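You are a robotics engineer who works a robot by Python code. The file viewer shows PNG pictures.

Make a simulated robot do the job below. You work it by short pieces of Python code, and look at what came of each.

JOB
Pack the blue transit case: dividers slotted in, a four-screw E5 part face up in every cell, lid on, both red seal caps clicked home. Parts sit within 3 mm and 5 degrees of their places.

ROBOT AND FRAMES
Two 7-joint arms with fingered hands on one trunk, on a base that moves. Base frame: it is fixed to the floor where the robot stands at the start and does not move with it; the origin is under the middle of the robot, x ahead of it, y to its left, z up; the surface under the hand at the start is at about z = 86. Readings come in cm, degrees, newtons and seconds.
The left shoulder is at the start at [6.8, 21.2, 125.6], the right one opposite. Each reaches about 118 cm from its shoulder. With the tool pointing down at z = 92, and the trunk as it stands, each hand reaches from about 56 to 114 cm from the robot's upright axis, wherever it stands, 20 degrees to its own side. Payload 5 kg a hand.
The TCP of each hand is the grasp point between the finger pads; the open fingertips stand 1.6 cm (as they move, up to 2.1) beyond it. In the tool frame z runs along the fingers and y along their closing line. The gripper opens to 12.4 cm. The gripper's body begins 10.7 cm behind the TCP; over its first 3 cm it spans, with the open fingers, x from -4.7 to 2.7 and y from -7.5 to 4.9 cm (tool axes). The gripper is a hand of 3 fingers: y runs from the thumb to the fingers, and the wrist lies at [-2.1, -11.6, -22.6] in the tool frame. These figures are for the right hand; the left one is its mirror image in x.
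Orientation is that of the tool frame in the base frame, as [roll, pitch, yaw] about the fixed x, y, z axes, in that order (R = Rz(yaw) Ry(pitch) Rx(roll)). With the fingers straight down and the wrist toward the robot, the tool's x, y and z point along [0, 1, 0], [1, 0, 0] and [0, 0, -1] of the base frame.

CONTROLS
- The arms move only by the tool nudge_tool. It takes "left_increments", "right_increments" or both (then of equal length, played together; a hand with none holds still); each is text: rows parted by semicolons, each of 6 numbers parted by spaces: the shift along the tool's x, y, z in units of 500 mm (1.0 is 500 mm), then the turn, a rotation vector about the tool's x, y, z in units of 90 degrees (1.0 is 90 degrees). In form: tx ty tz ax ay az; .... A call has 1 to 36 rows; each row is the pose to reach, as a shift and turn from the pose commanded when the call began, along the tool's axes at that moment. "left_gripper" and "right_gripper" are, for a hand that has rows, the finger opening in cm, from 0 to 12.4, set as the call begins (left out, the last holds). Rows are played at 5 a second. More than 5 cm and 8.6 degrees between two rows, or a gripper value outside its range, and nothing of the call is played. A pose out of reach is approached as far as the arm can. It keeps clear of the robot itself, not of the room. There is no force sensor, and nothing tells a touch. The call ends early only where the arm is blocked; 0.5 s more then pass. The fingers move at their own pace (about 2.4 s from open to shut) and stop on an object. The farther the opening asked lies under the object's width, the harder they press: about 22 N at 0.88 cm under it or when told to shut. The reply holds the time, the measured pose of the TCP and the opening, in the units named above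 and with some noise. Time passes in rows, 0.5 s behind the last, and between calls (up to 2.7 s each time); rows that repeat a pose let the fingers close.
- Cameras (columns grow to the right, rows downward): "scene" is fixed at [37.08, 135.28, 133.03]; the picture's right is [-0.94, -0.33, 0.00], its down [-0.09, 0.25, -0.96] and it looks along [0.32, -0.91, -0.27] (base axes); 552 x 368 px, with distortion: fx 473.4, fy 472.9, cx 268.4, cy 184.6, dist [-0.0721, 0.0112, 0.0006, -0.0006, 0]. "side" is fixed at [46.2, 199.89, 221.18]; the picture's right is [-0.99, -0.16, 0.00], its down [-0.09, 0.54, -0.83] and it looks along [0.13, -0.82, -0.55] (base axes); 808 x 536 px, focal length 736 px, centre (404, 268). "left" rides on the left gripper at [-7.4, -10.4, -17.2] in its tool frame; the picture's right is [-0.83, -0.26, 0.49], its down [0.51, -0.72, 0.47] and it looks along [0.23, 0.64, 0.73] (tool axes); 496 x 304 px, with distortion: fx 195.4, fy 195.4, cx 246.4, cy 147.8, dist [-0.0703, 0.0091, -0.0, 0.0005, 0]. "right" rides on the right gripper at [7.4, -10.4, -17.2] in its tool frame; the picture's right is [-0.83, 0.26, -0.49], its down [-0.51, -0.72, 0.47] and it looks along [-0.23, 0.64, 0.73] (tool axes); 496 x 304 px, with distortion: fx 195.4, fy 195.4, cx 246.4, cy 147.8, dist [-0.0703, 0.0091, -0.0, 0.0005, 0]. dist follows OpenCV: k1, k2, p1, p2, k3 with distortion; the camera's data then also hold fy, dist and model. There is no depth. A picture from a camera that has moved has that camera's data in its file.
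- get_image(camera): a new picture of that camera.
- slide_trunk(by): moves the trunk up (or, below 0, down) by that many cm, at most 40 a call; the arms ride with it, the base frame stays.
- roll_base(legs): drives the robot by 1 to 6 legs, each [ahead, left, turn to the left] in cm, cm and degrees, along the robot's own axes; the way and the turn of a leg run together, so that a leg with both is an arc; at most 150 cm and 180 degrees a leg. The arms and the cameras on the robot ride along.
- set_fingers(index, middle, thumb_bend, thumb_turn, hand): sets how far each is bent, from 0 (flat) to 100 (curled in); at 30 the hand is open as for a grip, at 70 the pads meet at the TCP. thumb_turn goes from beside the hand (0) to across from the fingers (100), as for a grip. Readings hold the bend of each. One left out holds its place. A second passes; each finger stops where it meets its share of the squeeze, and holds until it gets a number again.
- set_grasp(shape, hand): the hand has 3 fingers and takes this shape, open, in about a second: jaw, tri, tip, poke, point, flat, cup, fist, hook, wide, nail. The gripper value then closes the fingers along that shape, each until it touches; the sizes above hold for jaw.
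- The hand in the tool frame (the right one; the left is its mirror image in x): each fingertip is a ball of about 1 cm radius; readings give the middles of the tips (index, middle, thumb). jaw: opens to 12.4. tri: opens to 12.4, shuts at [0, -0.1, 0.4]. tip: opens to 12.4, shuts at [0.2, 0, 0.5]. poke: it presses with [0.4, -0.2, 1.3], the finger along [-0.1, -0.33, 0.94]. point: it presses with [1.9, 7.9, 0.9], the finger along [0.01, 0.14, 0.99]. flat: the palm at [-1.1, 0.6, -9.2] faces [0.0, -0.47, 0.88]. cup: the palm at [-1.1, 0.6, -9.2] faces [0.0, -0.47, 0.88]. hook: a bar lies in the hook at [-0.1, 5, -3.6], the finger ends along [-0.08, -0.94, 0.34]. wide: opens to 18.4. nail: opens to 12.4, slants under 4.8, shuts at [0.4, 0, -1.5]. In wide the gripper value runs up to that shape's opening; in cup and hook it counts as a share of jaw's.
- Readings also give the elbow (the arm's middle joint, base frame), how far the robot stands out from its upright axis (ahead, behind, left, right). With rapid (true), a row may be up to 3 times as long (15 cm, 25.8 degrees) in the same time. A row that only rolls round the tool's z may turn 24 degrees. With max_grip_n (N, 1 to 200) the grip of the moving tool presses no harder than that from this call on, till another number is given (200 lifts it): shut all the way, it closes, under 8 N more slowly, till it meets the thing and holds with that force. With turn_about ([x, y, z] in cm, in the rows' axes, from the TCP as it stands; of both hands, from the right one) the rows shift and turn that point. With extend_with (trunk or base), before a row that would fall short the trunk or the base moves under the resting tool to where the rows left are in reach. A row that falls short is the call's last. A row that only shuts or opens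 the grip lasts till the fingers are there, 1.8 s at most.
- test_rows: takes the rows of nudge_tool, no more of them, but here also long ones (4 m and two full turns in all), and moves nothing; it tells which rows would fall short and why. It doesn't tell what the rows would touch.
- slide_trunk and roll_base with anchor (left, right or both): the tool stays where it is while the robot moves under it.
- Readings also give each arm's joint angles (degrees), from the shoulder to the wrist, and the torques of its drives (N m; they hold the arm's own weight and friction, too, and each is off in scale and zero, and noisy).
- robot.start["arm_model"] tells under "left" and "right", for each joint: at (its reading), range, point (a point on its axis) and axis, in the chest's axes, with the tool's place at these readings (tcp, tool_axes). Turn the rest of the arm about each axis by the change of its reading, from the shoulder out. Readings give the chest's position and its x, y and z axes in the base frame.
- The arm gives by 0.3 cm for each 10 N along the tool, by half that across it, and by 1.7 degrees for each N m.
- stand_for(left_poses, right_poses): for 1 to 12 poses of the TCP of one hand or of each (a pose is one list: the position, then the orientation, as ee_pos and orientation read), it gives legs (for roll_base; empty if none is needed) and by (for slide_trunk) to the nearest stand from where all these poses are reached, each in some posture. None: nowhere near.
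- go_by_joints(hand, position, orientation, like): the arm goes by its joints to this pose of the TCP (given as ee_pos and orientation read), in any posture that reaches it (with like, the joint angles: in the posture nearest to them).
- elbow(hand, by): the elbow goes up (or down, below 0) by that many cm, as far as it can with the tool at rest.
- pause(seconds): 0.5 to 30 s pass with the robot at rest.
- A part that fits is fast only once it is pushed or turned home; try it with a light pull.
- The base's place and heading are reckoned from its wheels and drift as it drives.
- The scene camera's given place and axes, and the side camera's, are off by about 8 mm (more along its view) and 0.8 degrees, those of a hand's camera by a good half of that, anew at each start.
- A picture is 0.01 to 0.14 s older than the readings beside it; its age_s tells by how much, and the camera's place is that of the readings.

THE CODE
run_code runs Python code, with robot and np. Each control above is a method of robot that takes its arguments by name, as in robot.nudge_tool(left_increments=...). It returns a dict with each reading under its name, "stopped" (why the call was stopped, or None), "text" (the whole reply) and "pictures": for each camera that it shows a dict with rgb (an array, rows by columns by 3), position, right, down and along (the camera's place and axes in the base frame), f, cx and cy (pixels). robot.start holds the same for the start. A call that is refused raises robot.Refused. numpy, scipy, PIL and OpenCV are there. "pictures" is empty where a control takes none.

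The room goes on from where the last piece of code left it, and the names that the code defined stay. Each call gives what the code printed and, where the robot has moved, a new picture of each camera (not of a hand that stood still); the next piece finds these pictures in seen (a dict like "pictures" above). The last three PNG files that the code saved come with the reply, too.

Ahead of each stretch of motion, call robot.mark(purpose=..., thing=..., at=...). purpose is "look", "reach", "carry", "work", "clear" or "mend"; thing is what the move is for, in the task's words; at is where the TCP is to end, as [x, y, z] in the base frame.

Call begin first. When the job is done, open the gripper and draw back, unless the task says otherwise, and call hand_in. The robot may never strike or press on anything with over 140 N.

Request:
begin()

```text
The code runs in /workdir/runs/start0.
time: 0.0
left_ee_pos: [72.32, 46.54, 114.5]
left_orientation: [180.0, 0.0, 90.0]
left_finger_gap: 12.36
left_shape: jaw
left_bend: [30.0, 30.0, 30.0, 97.0]
left_fingertips: [[-0.88, 7.07, 0.45], [1.54, 7.09, 0.53], [0.05, -7.2, 0.28]]
left_joint angles: [72.2, 58.8, -15.3, 105.3, 59.2, -94.1, 21.0]
left_joint torques: [27.93, 20.05, 15.49, 6.78, -0.21, 1.7, 0.18]
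left_elbow: [27.81, 61.56, 110.71]
right_ee_pos: [65.79, -21.93, 114.78]
right_orientation: [180.0, 0.0, 89.9]
right_finger_gap: 12.39
right_shape: jaw
right_bend: [30.0, 30.0, 30.0, 97.0]
right_fingertips: [[0.89, 7.08, 0.37], [-1.63, 7.17, 0.48], [0.02, -7.17, 0.17]]
right_joint angles: [0.3, 139.3, 25.5, 125.1, 81.3, -41.4, 76.2]
right_joint torques: [25.24, 16.1, 13.03, -10.19, -0.87, 0.79, 0.04]
right_elbow: [25.64, -50.99, 157.71]
trunk travel left (down, up): [-44.9, 11.4]
robot x, y, heading: [0.11, 0.15, -0.1]
stands out: [81.9, 26.0, 70.9, 60.5]
chest position: [5.0, 0.06, 126.44]
chest axes: [[0.9006, 0.0, -0.4347], [0.0, 1.0, 0.0], [0.4347, 0.0, 0.9006]]
at 0 s; pictures: scene, right, left, side
```

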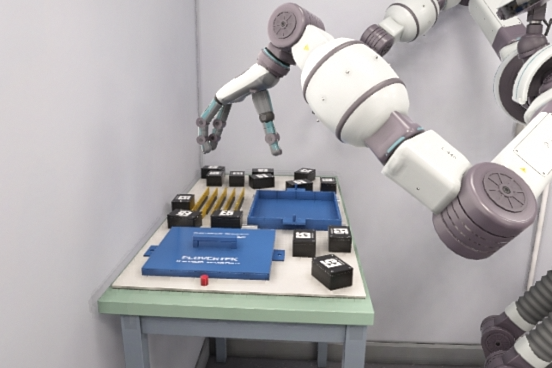

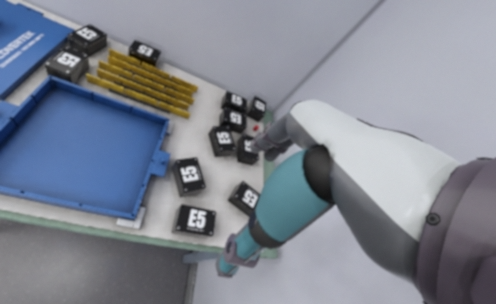

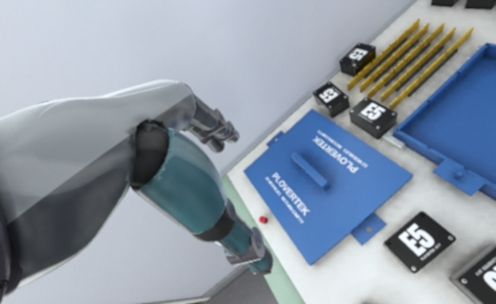

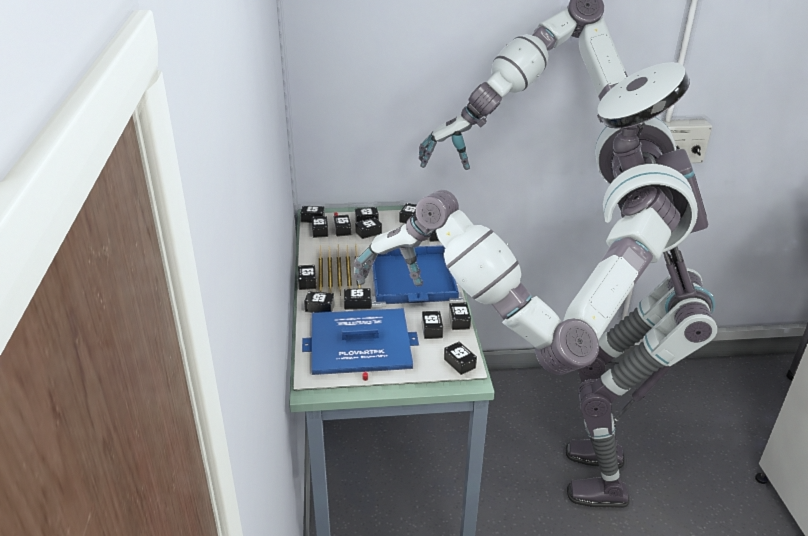

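```python
import numpy as np, cv2, os, json
from PIL import Image
S=robot.start
print(S.keys())
for k,v in S['pictures'].items():
    print(k,{a:(b if a!='rgb' else b.shape) for a,b in v.items()})
print(S['arm_model'])
def up(im,box,s,name):
    x0,y0,x1,y1=box
    c=im[y0:y1,x0:x1]
    c=cv2.resize(c,None,fx=s,fy=s,interpolation=cv2.INTER_CUBIC)
    Image.fromarray(c).save(name)
P=S['pictures']
up(P['scene']['rgb'],(100,150,380,310),5,'a.png')
up(P['side']['rgb'],(280,190,500,410),6,'b.png')
up(P['right']['rgb'],(0,0,300,260),4.5,'c.png')
print(os.getcwd(),os.listdir('.'))
```

```text
dict_keys(['stopped', 'text', 'time', 'left_ee_pos', 'left_orientation', 'left_finger_gap', 'left_shape', 'left_bend', 'left_fingertips', 'left_joint angles', 'left_joint torques', 'left_elbow', 'right_ee_pos', 'right_orientation', 'right_finger_gap', 'right_shape', 'right_bend', 'right_fingertips', 'right_joint angles', 'right_joint torques', 'right_elbow', 'trunk travel left (down, up)', 'robot x, y, heading', 'stands out', 'chest position', 'chest axes', 'pictures', 'arm_model'])
scene {'position': array([ 37.08, 135.28, 133.03]), 'right': array([-0.9432, -0.3323,  0.    ]), 'down': array([-0.0897,  0.2546, -0.9629]), 'along': array([ 0.3199, -0.9082, -0.27  ]), 'f': 473.4, 'cx': 268.4, 'cy': 184.6, 'fy': 472.9, 'dist': array([-0.0721,  0.0112,  0.0006, -0.0006,  0.    ]), 'model': 'radial', 'age_s': 0.109, 'rgb': (368, 552, 3)}
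right {'position': array([ 55.46, -14.58, 131.9 ]), 'right': array([ 0.262 , -0.8296,  0.4929]), 'down': array([-0.7218, -0.5076, -0.4706]), 'along': array([ 0.6406, -0.2325, -0.7318]), 'f': 195.4, 'cx': 246.4, 'cy': 147.8, 'fy': 195.4, 'dist': array([-0.0703,  0.0091, -0.    ,  0.0005,  0.    ]), 'model': 'radial', 'age_s': 0.023, 'rgb': (304, 496, 3)}
left {'position': array([ 62.01,  39.23, 131.6 ]), 'right': array([-0.262 , -0.8307, -0.4912]), 'down': array([-0.7211,  0.5068, -0.4725]), 'along': array([ 0.6414,  0.2304, -0.7317]), 'f': 195.4, 'cx': 246.4, 'cy': 147.8, 'fy': 195.4, 'dist': array([-0.0703,  0.0091, -0.    ,  0.0005,  0.    ]), 'model': 'radial', 'age_s': 0.046, 'rgb': (304, 496, 3)}
side {'position': array([ 46.2 , 199.89, 221.18]), 'right': array([-0.9877, -0.1561,  0.    ]), 'down': array([-0.0859,  0.5437, -0.8349]), 'along': array([ 0.1303, -0.8246, -0.5505]), 'f': 736.3, 'cx': 404.0, 'cy': 268.0, 'age_s': 0.059, 'rgb': (536, 808, 3)}
{'left': {'at': [72.19, 58.76, -15.32, 105.25, 59.2, -94.12, 20.98], 'range': [[-66.0, 170.0], [-23.0, 147.0], [-147.0, 147.0], [2.0, 144.0], [-164.0, 164.0], [-115.0, 115.0], [-172.0, 172.0]], 'point': [[2.0, 12.79, 0.0], [2.0, 21.17, 0.0], [9.08, 33.44, -2.28], [27.45, 61.58, -4.54], [34.76, 59.37, 7.88], [45.64, 48.65, 33.73], [50.53, 48.65, 31.21]], 'axis': [[0.0, -1.0, 0.0], [0.3059, 0.0, 0.9521], [-0.4937, -0.855, 0.1586], [0.7042, -0.5002, -0.5039], [-0.3623, 0.3571, -0.8609], [-0.1638, -0.9337, -0.3184], [-0.8892, 0.0, 0.4576]], 'slides': [False, False, False, False, False, False, False], 'tcp': [65.87, 46.51, 18.45], 'tool_axes': [[0.0, 1.0, 0.0], [0.9006, 0.0, 0.4347], [0.4347, 0.0, -0.9006]]}, 'right': {'at': [0.26, 139.33, 25.53, 125.09, 81.33, -41.38, 76.22], 'range': [[-66.0, 170.0], [-23.0, 147.0], [-147.0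, 147.0], [2.0, 144.0], [-164.0, 164.0], [-115.0, 115.0], [-172.0, 172.0]], 'point': [[2.0, -12.8, 0.0], [2.0, -21.17, 0.0], [1.95, -30.53, 10.89], [5.07, -51.18, 37.31], [17.37, -43.34, 37.26], [39.57, -24.06, 31.17], [44.46, -24.06, 28.65]], 'axis': [[0.0, -1.0, 0.0], [-1.0, 0.0, -0.0045], [-0.0034, -0.6517, 0.7585], [-0.4336, 0.6845, 0.5861], [0.7393, 0.642, -0.2029], [0.444, -0.2383, 0.8638], [0.8894, 0.0, -0.4571]], 'slides': [False, False, False, False, False, False, False], 'tcp': [59.81, -21.93, 15.9], 'tool_axes': [[0.0, 1.0, 0.0002], [0.9003, -0.0001, 0.4352], [0.4352, 0.0001, -0.9003]]}}
/workdir/runs/start0 ['now.json', '.link', '.new', 'a.png', '.mark', 'c.png', '.shown', 'printed.txt', 'pics', 'b.png']
at 0 s; pictures: a.png, b.png, c.png
```

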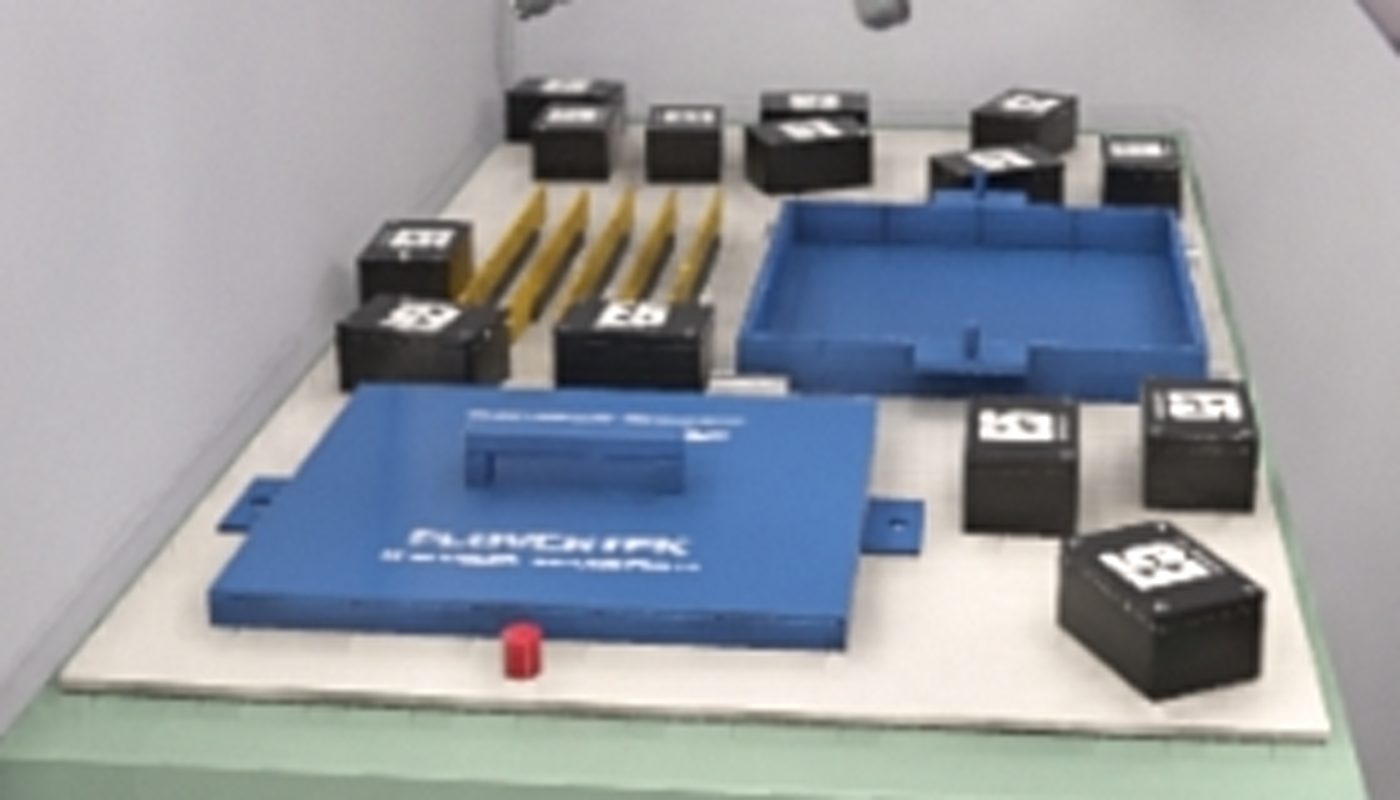

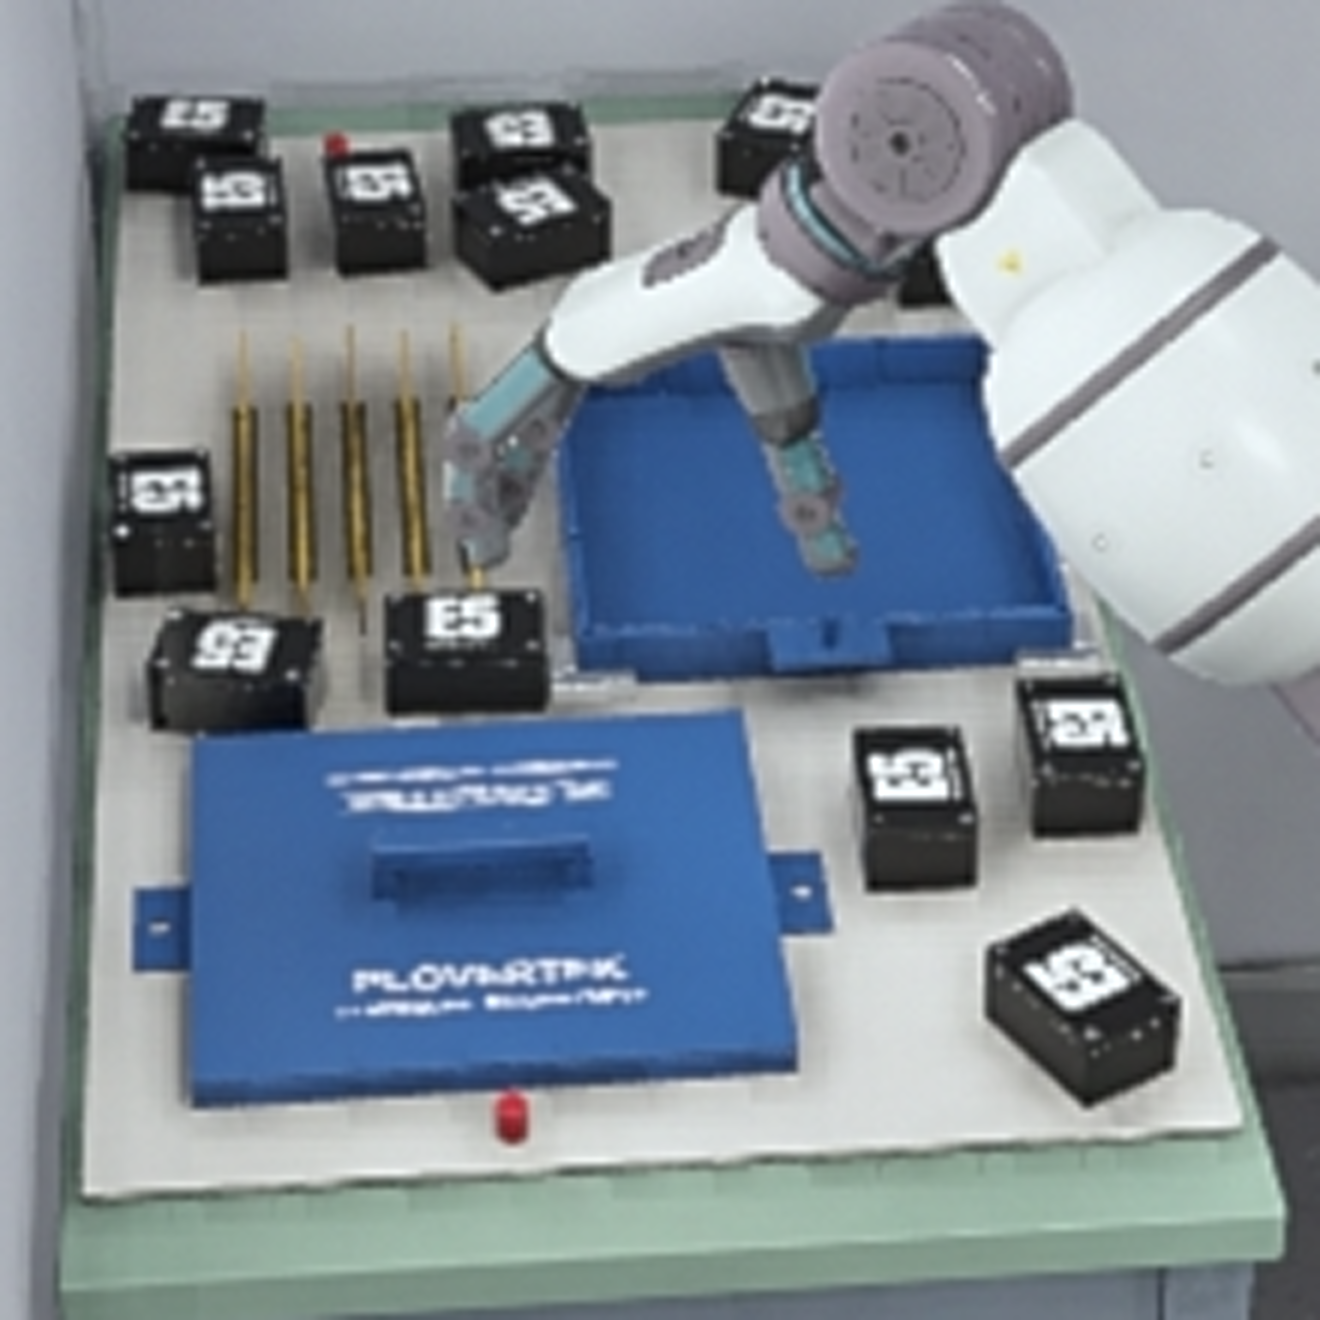

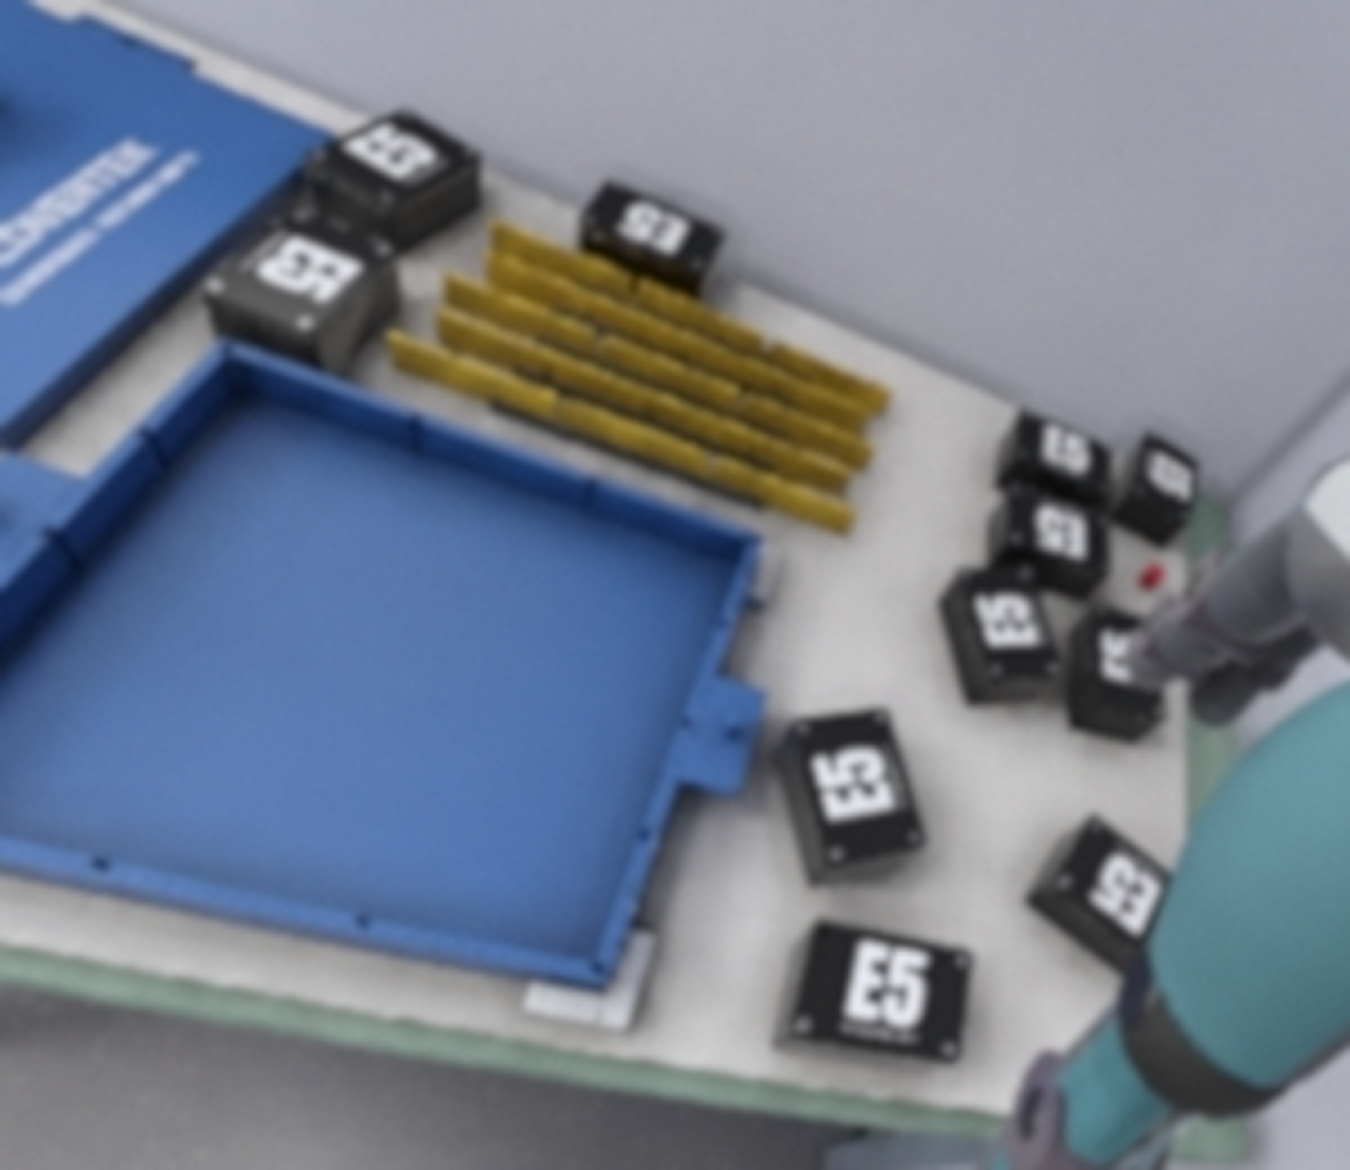

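```python
import time
def avg(cam,n=8):
    ims=[];
    for i in range(n):
        r=robot.get_image(camera=cam); p=r['pictures'][cam]; ims.append(p['rgb'].astype(np.float32))
    p=dict(p); p['rgb']=np.clip(np.mean(ims,0)+.5,0,255).astype(np.uint8); p['f32']=np.mean(ims,0); p['std']=np.std(ims,0).mean()
    p['read']={k:v for k,v in r.items() if k not in('pictures','text')}
    return p
t=time.time()
A0={c:avg(c) for c in ['scene','side','left','right']}
print(time.time()-t,[(c,A0[c]['std'],A0[c]['read']['time']) for c in A0])
up(A0['left']['rgb'],(220,0,496,304),4.5,'a.png')
up(A0['right']['rgb'],(70,30,220,140),9,'b.png')
up(A0['scene']['rgb'],(160,160,350,240),8,'c.png')
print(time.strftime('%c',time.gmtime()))
```

```text
Traceback (most recent call last):
  File "code2", line 12, in <module>
    print(time.time()-t,[(c,A0[c]['std'],A0[c]['read']['time']) for c in A0])
                                         ~~~~~~~~~~~~~^^^^^^^^
KeyError: 'time'
at 0 s; pictures: none, as the robot has not moved
```

```python
print([(c,A0[c]['std'],A0[c]['read']) for c in A0])
up(A0['left']['rgb'],(220,0,496,304),4.5,'a.png')
up(A0['right']['rgb'],(70,30,220,140),9,'b.png')
up(A0['scene']['rgb'],(160,160,350,240),8,'c.png')
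```

```text
[('scene', np.float32(0.7202535), {'stopped': None, 'taken': ''}), ('side', np.float32(0.69086325), {'stopped': None, 'taken': ''}), ('left', np.float32(8.240382), {'stopped': None, 'taken': ''}), ('right', np.float32(4.291333), {'stopped': None, 'taken': ''})]
at 0 s; pictures: a.png, b.png, c.png
```

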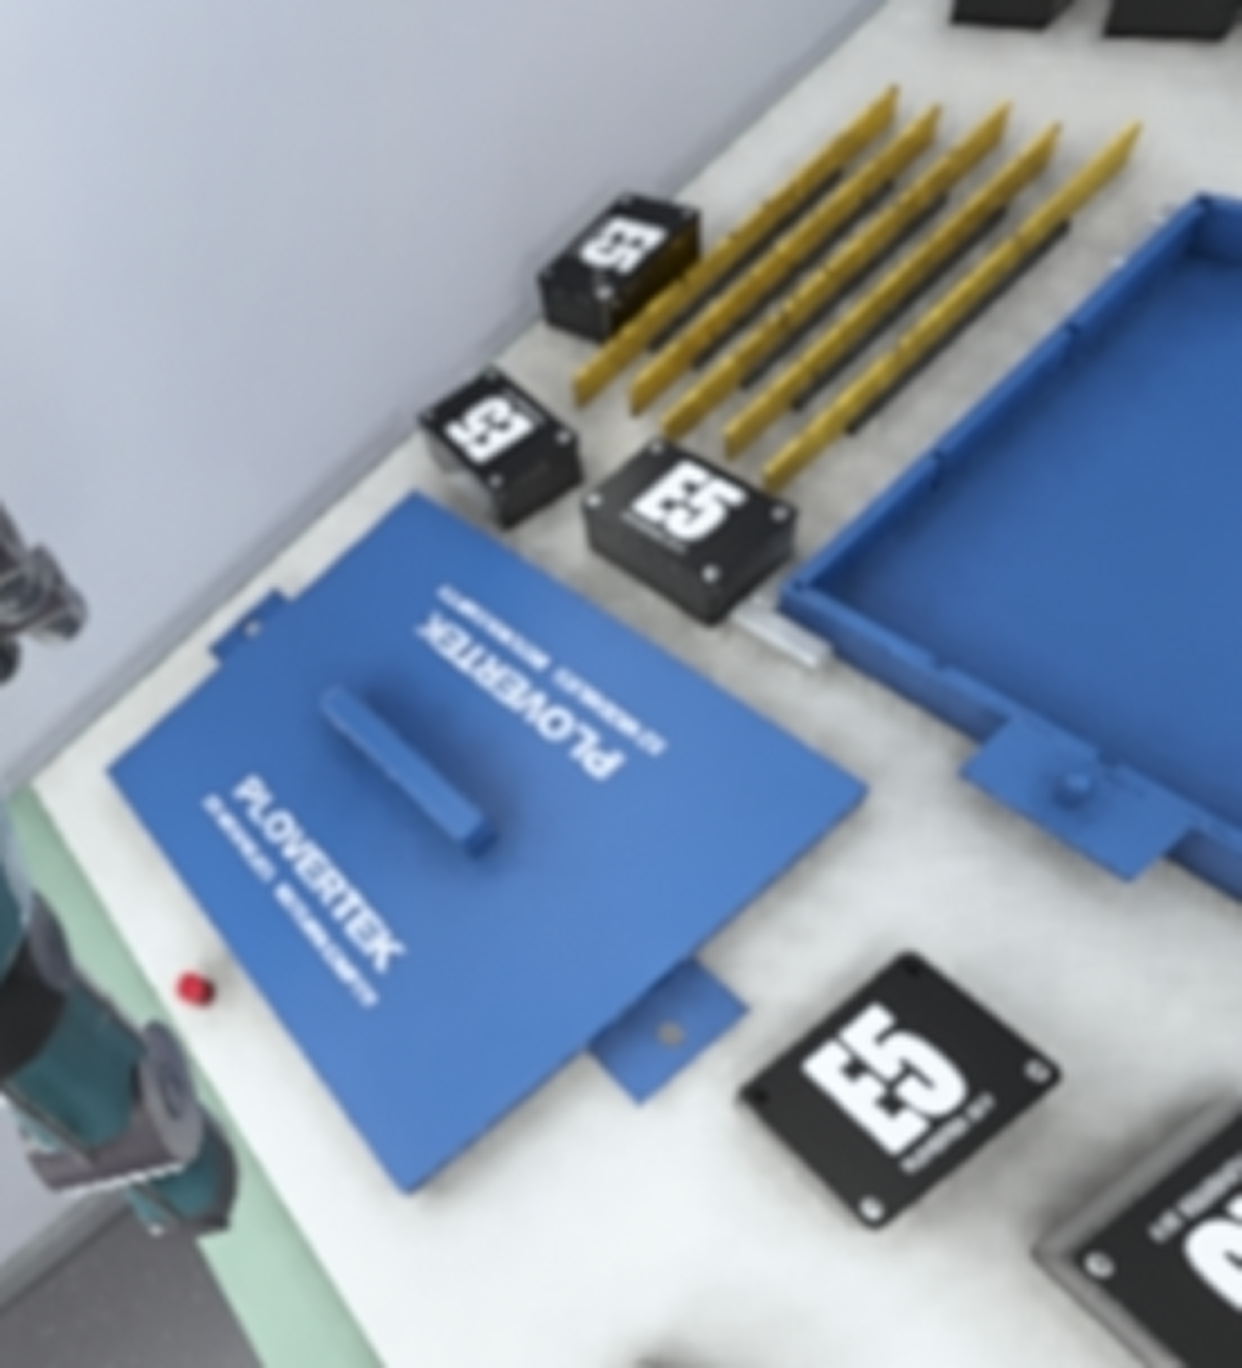

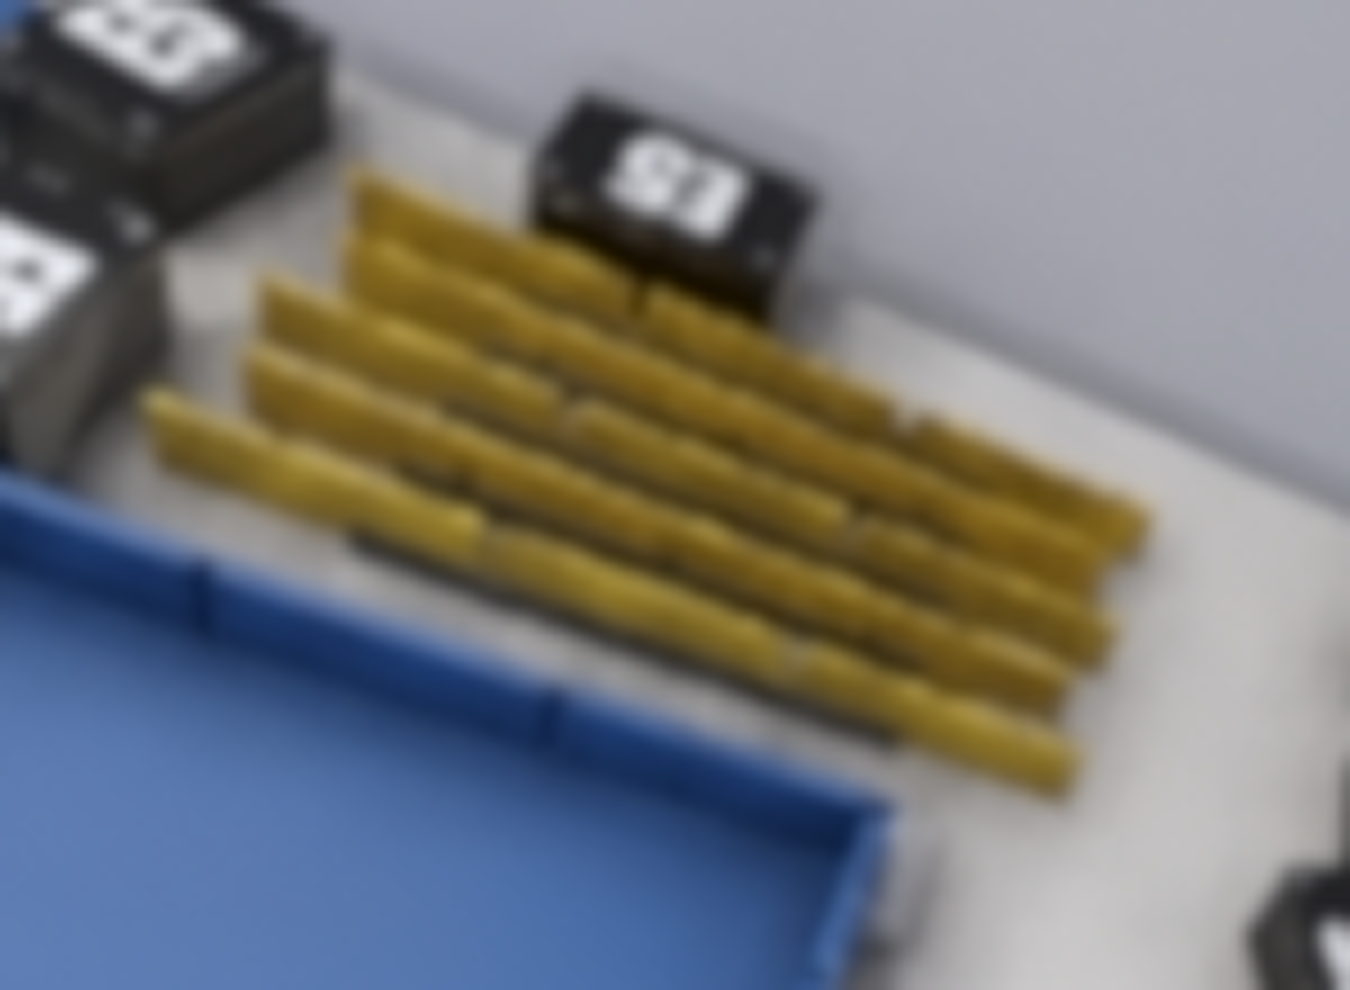

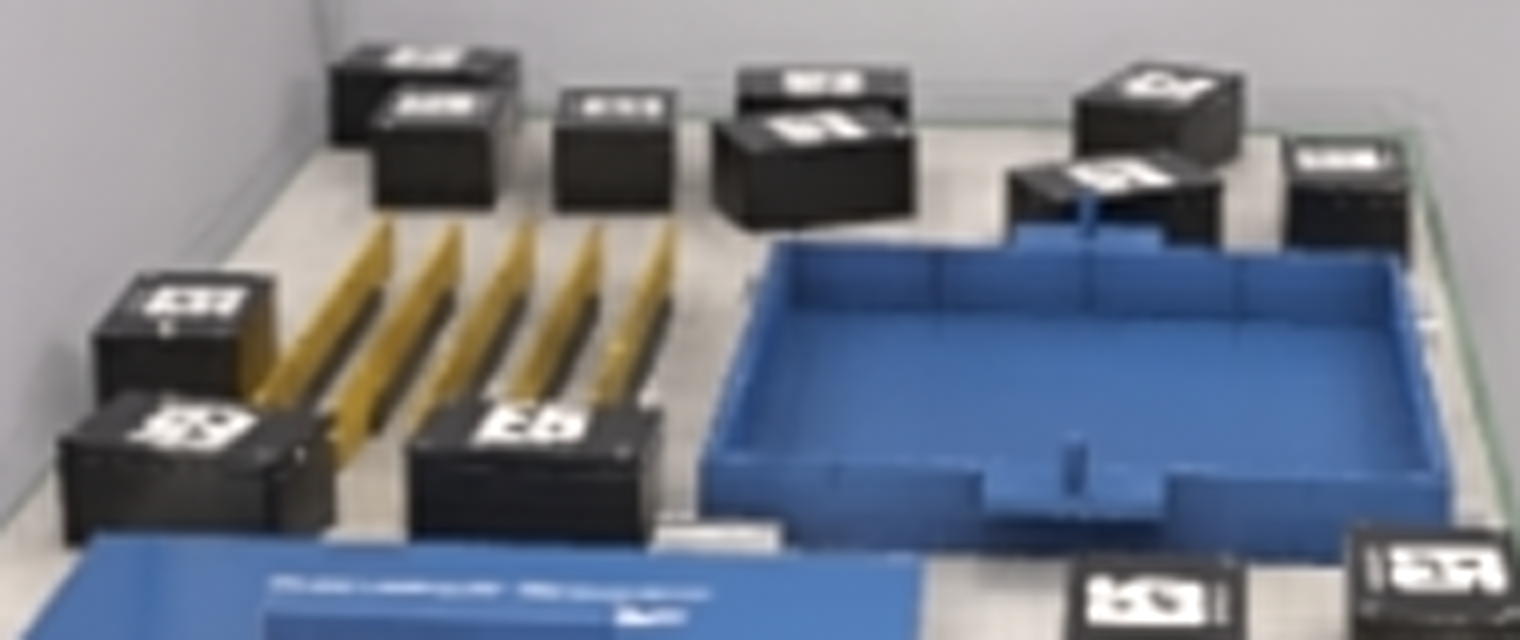

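```python
from scipy.spatial.transform import Rotation as Rot
from scipy.optimize import least_squares
def camR(p):
    R=np.array([p['right'],p['down'],p['along']],float)
    u,s,vt=np.linalg.svd(R); return u@vt
def KD(p):
    return np.array([[p['f'],0,p['cx']],[0,p.get('fy',p['f']),p['cy']],[0,0,1.]]),np.array(p.get('dist',np.zeros(5)),float)
def proj(p,X):
    X=np.atleast_2d(np.asarray(X,float)); sh=X.shape[:-1]; X=X.reshape(-1,3)
    c=(X-p['position'])@camR(p).T
    x=c[:,0]/c[:,2]; y=c[:,1]/c[:,2]; K,d=KD(p); r2=x*x+y*y
    k=1+d[0]*r2+d[1]*r2*r2
    xd=x*k+2*d[2]*x*y+d[3]*(r2+2*x*x); yd=y*k+d[2]*(r2+2*y*y)+2*d[3]*x*y
    return np.stack([K[0,0]*xd+K[0,2],K[1,1]*yd+K[1,2]],-1).reshape(*sh,2)
def ray(p,uv):
    uv=np.atleast_2d(np.asarray(uv,float)); K,d=KD(p)
    n=cv2.undistortPointsIter(uv.reshape(-1,1,2),K,d,None,None,(cv2.TERM_CRITERIA_COUNT|cv2.TERM_CRITERIA_EPS,50,1e-9)).reshape(-1,2)
    v=np.c_[n,np.ones(len(n))]@camR(p); return v/np.linalg.norm(v,axis=1)[:,None]
def back(p,uv,z):
    v=ray(p,uv); t=(z-p['position'][2])/v[:,2]; return p['position']+v*t[:,None]
def tri(obs):
    A=np.zeros((3,3));b=np.zeros(3)
    for p,uv in obs:
        v=ray(p,uv)[0]; M=np.eye(3)-np.outer(v,v); A+=M; b+=M@p['position']
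    X=np.linalg.solve(A,b); return X,[np.round(proj(p,X)[0]-uv,1) for p,uv in obs]
def ortho(p,z,xr,yr,s,name=None,grid=5,gain=1,gamma=1):
    # top view: up = +x, left = +y
    xs=np.arange(xr[1],xr[0],-1/s); ys=np.arange(yr[1],yr[0],-1/s)
    Y,X=np.meshgrid(ys,xs); W=np.stack([X,Y,np.full_like(X,z)],-1)
    uv=proj(p,W).astype(np.float32)
    c=(W-p['position'])@camR(p).T
    bad=(c[...,2]<=0)|(np.hypot(c[...,0],c[...,1])>1.9*c[...,2])
    uv[bad]=-100
    im=cv2.remap(p['rgb'],uv[...,0],uv[...,1],cv2.INTER_CUBIC)
    if gamma!=1 or gain!=1: im=np.clip(255*gain*(im/255.)**gamma,0,255).astype(np.uint8)
    if grid:
        o=im.copy()
        for x in np.arange(np.ceil(xr[0]/grid)*grid,xr[1],grid):
            r=int(round((xr[1]-x)*s)); cv2.line(o,(0,r),(im.shape[1],r),(255,0,255),1); cv2.putText(im,'%g'%x,(0,r-2),0,.45,(255,0,0),1);cv2.putText(o,'%g'%x,(0,r-2),0,.45,(255,0,0),1)
        for y in np.arange(np.ceil(yr[0]/grid)*grid,yr[1],grid):
            r=int(round((yr[1]-y)*s)); cv2.line(o,(r,0),(r,im.shape[0]),(255,0,255),1); cv2.putText(im,'%g'%y,(r+2,12),0,.45,(255,0,0),1);cv2.putText(o,'%g'%y,(r+2,12),0,.45,(255,0,0),1)
        im=cv2.addWeighted(im,.7,o,.3,0)
    if name: Image.fromarray(im).save(name)
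    return im
ortho(A0['side'],90,(35,105),(-55,60),13,'a.png')
ortho(A0['right'],90,(35,105),(-55,60),13,'b.png')
ortho(A0['left'],90,(35,105),(-55,60),13,'c.png')
for i in range(4):
    p=robot.get_image(camera='left')['pictures']['left']; print(p['rgb'].mean((0,1)),p['position'],p['along'])
```

```text
[140.97662219 152.40036741 165.61354653] [ 62.01  39.23 131.6 ] [ 0.6414  0.2304 -0.7317]
[140.54664288 151.93730767 165.11627228] [ 62.01  39.23 131.6 ] [ 0.6414  0.2304 -0.7317]
[127.99687633 138.46672061 150.58182566] [ 62.01  39.23 131.6 ] [ 0.6414  0.2304 -0.7317]
[141.10160892 152.54338657 165.7619774 ] [ 62.01  39.23 131.6 ] [ 0.6414  0.2304 -0.7317]
at 0 s; pictures: a.png, b.png, c.png
```

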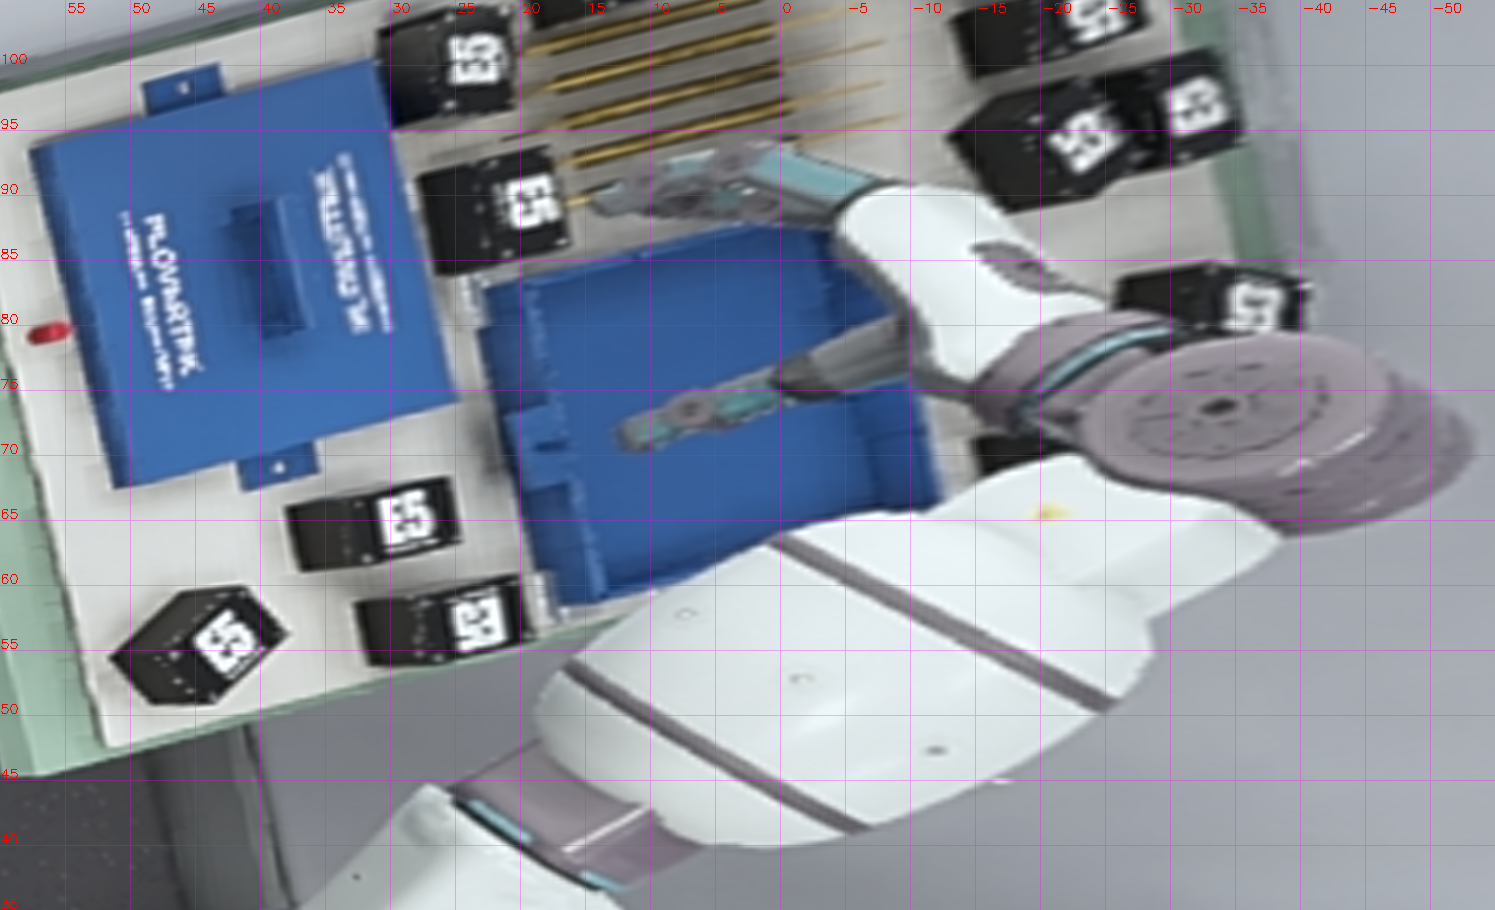

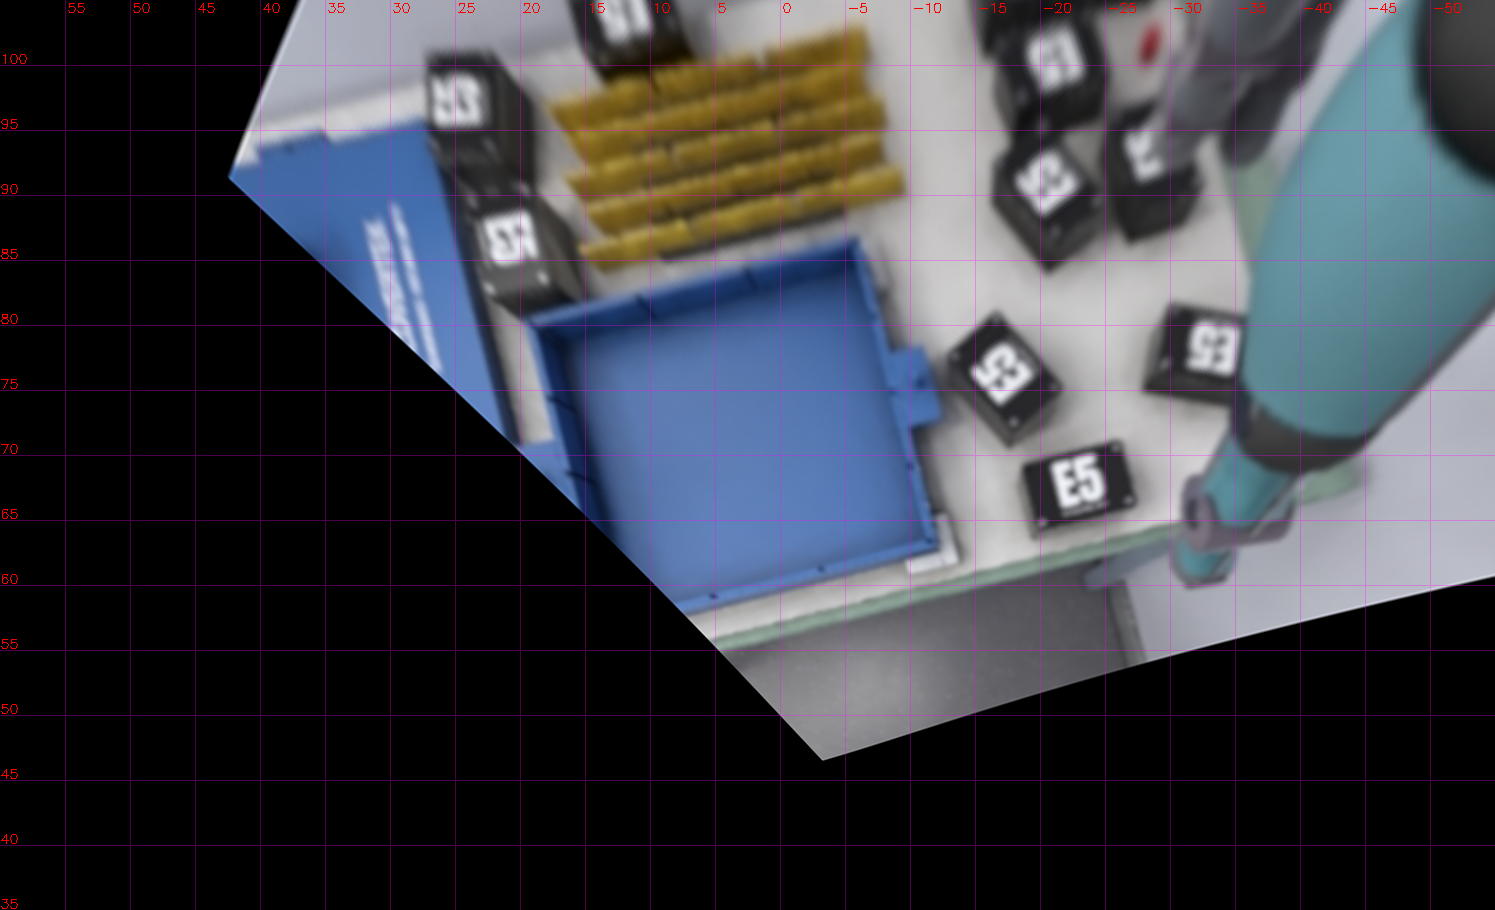

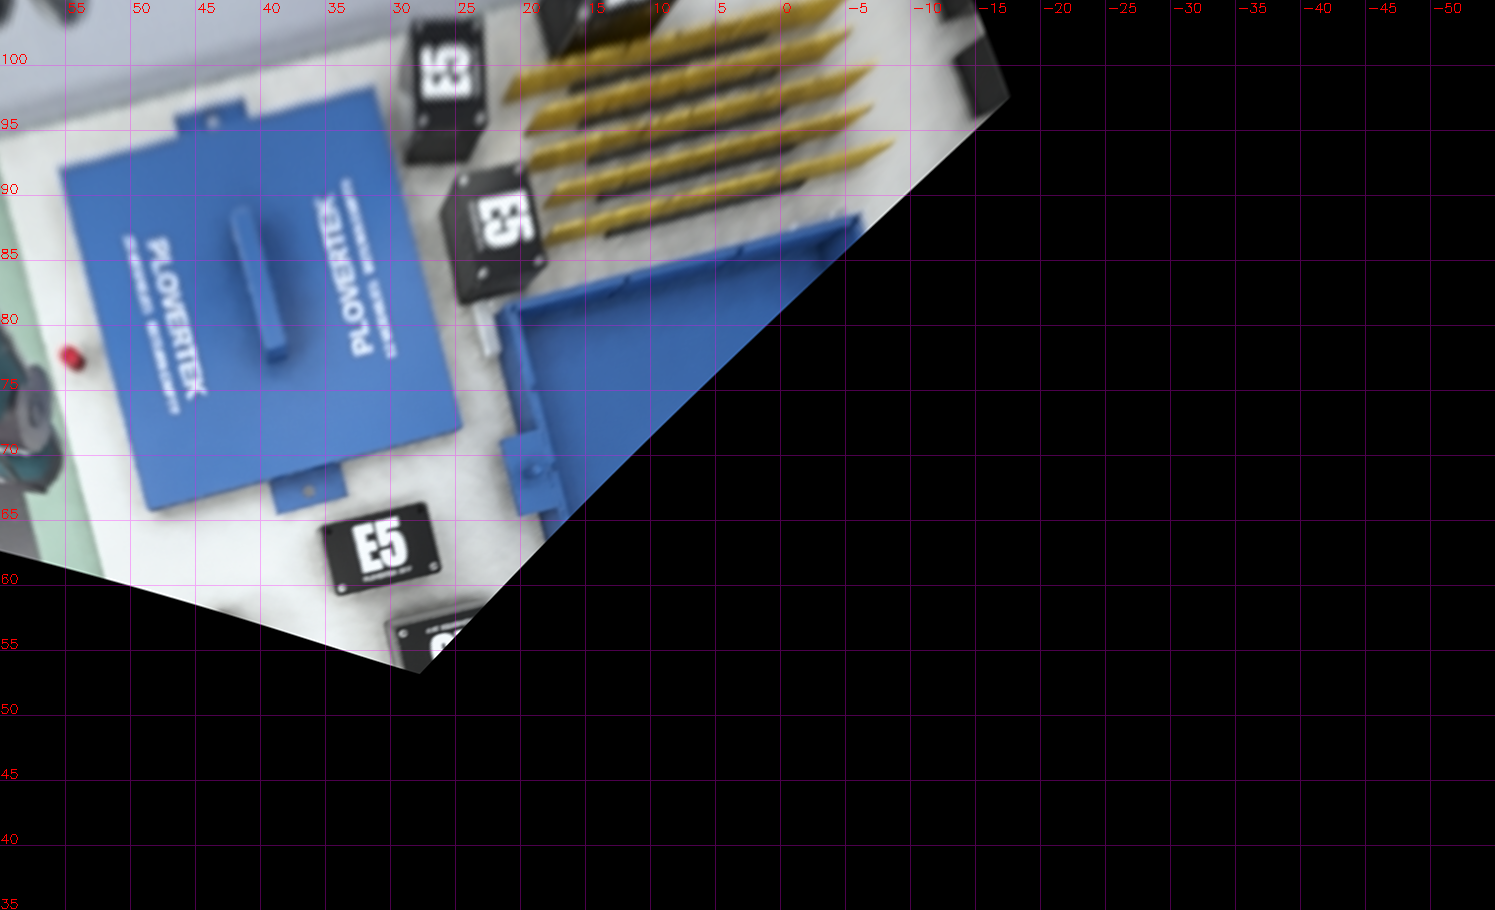

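```python
def uc(U,V,x0,y0,s): return np.array([x0+(U+.5)/s-.5,y0+(V+.5)/s-.5])
sc=lambda U,V:('scene',uc(U,V,100,150,5)); sd=lambda U,V:('side',uc(U,V,280,190,6)); lf=lambda U,V:('left',uc(U,V,220,0,4.5)); rt=lambda U,V:('right',uc(U,V,0,0,4.5))
rt9=lambda U,V:('right',uc(U,V,70,30,9)); sc8=lambda U,V:('scene',uc(U,V,160,160,8))
pts={
'lid+-':[sc(358,385),sd(193,738),lf(414,490),rt(333,135)],
'lid--':[sc(877,402),sd(744,711),lf(868,788)],
'lid-+':[sc(848,618),sd(798,1045),lf(408,1192)],
'lid++':[sc(210,592),sd(191,1083),lf(107,770)],
'hole+':[sc(262,499),sd(159,928),lf(252,628)],
'hole-':[sc(897,523),sd(802,891),lf(671,1035)],
'case++':[sc(739,343),sd(577,632),lf(783,590),rt(225,342)],
'case+-':[sc(783,200),lf(1200,193),rt(762,537)],
'case--':[sc(1177,210),sd(985,335),rt(607,985)],
'case-+':[sc(1207,352),sd(1070,608)],
'capL':[sc(522,630),sd(512,1100),lf(193,987)],
'capR':[sd(336,139),rt(1156,570)],
'mat++':[sc(62,678),sd(84,1194),lf(33,781)],
'mat-+':[sc(1328,730),sd(1243,1126)],
'postL':[sc8(1076,443),sd(829,622),lf(1075,785)],
'd1R':[sc8(672,220),sd(455,323),lf(1140,122),rt9(1080,757)],
'd2R':[sc8(598,224),sd(404,331),lf(1058,122),rt9(1075,677)],
'd3R':[sc8(528,219),sd(350,325),lf(1008,102),rt9(1115,630)],
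'd4R':[sc8(457,224),sd(297,337),lf(938,104),rt9(1110,560)],
'd5R':[sc8(388,217),sd(243,331),lf(896,85),rt9(1155,515)],
'd1L':[lf(763,472),rt9(145,392)],
'd2L':[lf(724,435),rt9(245,345)],
'd3L':[lf(664,418),rt9(262,280)],
'd4L':[lf(630,393),rt9(345,235)],
'd5L':[lf(572,383),rt9(355,172)],
}
def adj(p,d):
    q=dict(p); R=camR(p); R2=Rot.from_rotvec(np.radians(d[3:6])).as_matrix()@R
    q['right'],q['down'],q['along']=R2; q['position']=p['position']+d[:3]@R; return q
cams=['scene','side','left','right']; names=list(pts)
X0=np.array([tri([(A0[c],uv) for c,uv in pts[n]])[0] for n in names])
def res(v):
    D=v[:24].reshape(4,6); X=v[24:].reshape(-1,3); C={c:adj(A0[c],D[i]) for i,c in enumerate(cams)}
    r=[(proj(C[c],X[j])[0]-uv)/.5 for j,n in enumerate(names) for c,uv in pts[n]]
    sg=np.array([[.5,.5,.9,.5,.5,.5]]*2+[[.27,.27,.4,.27,.27,.27]]*2)
    return np.r_[np.ravel(r),(D/sg).ravel()]
o=least_squares(res,np.r_[np.zeros(24),X0.ravel()],loss='soft_l1')
D0=o.x[:24].reshape(4,6); XX=dict(zip(names,o.x[24:].reshape(-1,3)))
np.set_printoptions(precision=2,suppress=True,linewidth=160)
print(D0,o.cost)
C0={c:adj(A0[c],D0[i]) for i,c in enumerate(cams)}
for n in names: print(n,XX[n],[np.round(proj(C0[c],XX[n])[0]-uv,1).tolist() for c,uv in pts[n]])
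```

```text
[[-0.1   0.15  0.37 -0.31 -0.98 -0.18]
 [ 0.17 -0.07 -0.41  0.23 -0.43  0.28]
 [ 0.23  0.09  0.4   0.25 -0.03 -0.14]
 [ 0.07 -0.24 -0.78 -1.04  0.02 -0.08]] 22.590343207506056
lid+- [98.75 31.25 88.8 ] [[0.7, 0.0], [-0.1, 0.4], [-0.0, 0.1], [0.3, -0.5]]
lid-- [72.27 24.22 88.6 ] [[0.0, -0.1], [-0.4, 0.1], [0.1, 0.1]]
lid-+ [65.82 48.69 88.49] [[-0.2, -0.1], [0.2, 0.2], [0.1, 0.0]]
lid++ [92.36 55.71 88.69] [[-0.2, 0.1], [0.1, -0.3], [0.1, 0.2]]
hole+ [97.1  43.94 87.53] [[-0.0, 0.3], [0.0, -0.5], [-0.1, 0.0]]
hole- [67.43 36.16 87.32] [[0.2, 0.1], [0.1, -0.1], [-0.1, -0.2]]
case++ [81.19 21.32 89.92] [[-0.4, -0.2], [0.0, 1.3], [0.2, -0.3], [-0.2, 0.1]]
case+- [87.92 -5.01 90.24] [[0.4, -0.1], [-0.1, 0.1], [0.2, -0.1]]
case-- [ 63.47 -11.55  89.93] [[-0.7, 0.2], [1.4, -0.3], [-0.0, -0.0]]
case-+ [56.74 14.03 89.65] [[0.0, -0.0], [-0.0, 0.0]]
capL [77.87 54.82 88.85] [[0.2, 0.0], [0.1, 0.1], [-0.2, -0.3]]
capR [105.43 -28.48  89.15] [[0.0, 0.0], [0.0, -0.0]]
mat++ [95.77 61.72 86.95] [[-0.2, -0.0], [-0.1, -0.2], [0.2, 0.4]]
mat-+ [45.57 48.83 86.71] [[0.1, -0.0], [-0.1, 0.0]]
postL [68.43 20.03 91.74] [[-0.4, 0.2], [0.2, -0.3], [0.0, 0.1]]
d1R [93.72 -8.27 89.65] [[0.1, 0.1], [0.1, -0.3], [-0.1, 0.1], [0.1, -0.0]]
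d2R [96.44 -6.59 89.72] [[-0.1, -0.0], [-0.3, 0.1], [0.1, -0.0], [-0.2, 0.0]]
d3R [99.52 -6.68 89.67] [[0.4, -0.1], [-0.1, 0.2], [-0.0, 0.1], [0.3, -0.2]]
d4R [102.22  -5.04  89.64] [[-0.1, -0.1], [-0.1, 0.1], [0.2, 0.1], [-0.0, -0.1]]
d5R [105.42  -5.23  89.63] [[0.2, -0.2], [-0.2, 0.0], [-0.0, 0.0], [-0.1, 0.1]]
d1L [87.3  17.67 89.49] [[-0.0, -0.0], [-0.0, 0.0]]
d2L [90.54 17.39 89.37] [[-0.1, -0.3], [-0.2, 0.3]]
d3L [93.14 18.85 89.49] [[0.2, 0.4], [0.2, -0.4]]
d4L [96.28 18.8  89.3 ] [[-0.2, -0.5], [-0.3, 0.4]]
d5L [99.02 20.55 89.3 ] [[-0.0, -0.0], [-0.0, 0.0]]
at 0 s; pictures: none, as the robot has not moved
```

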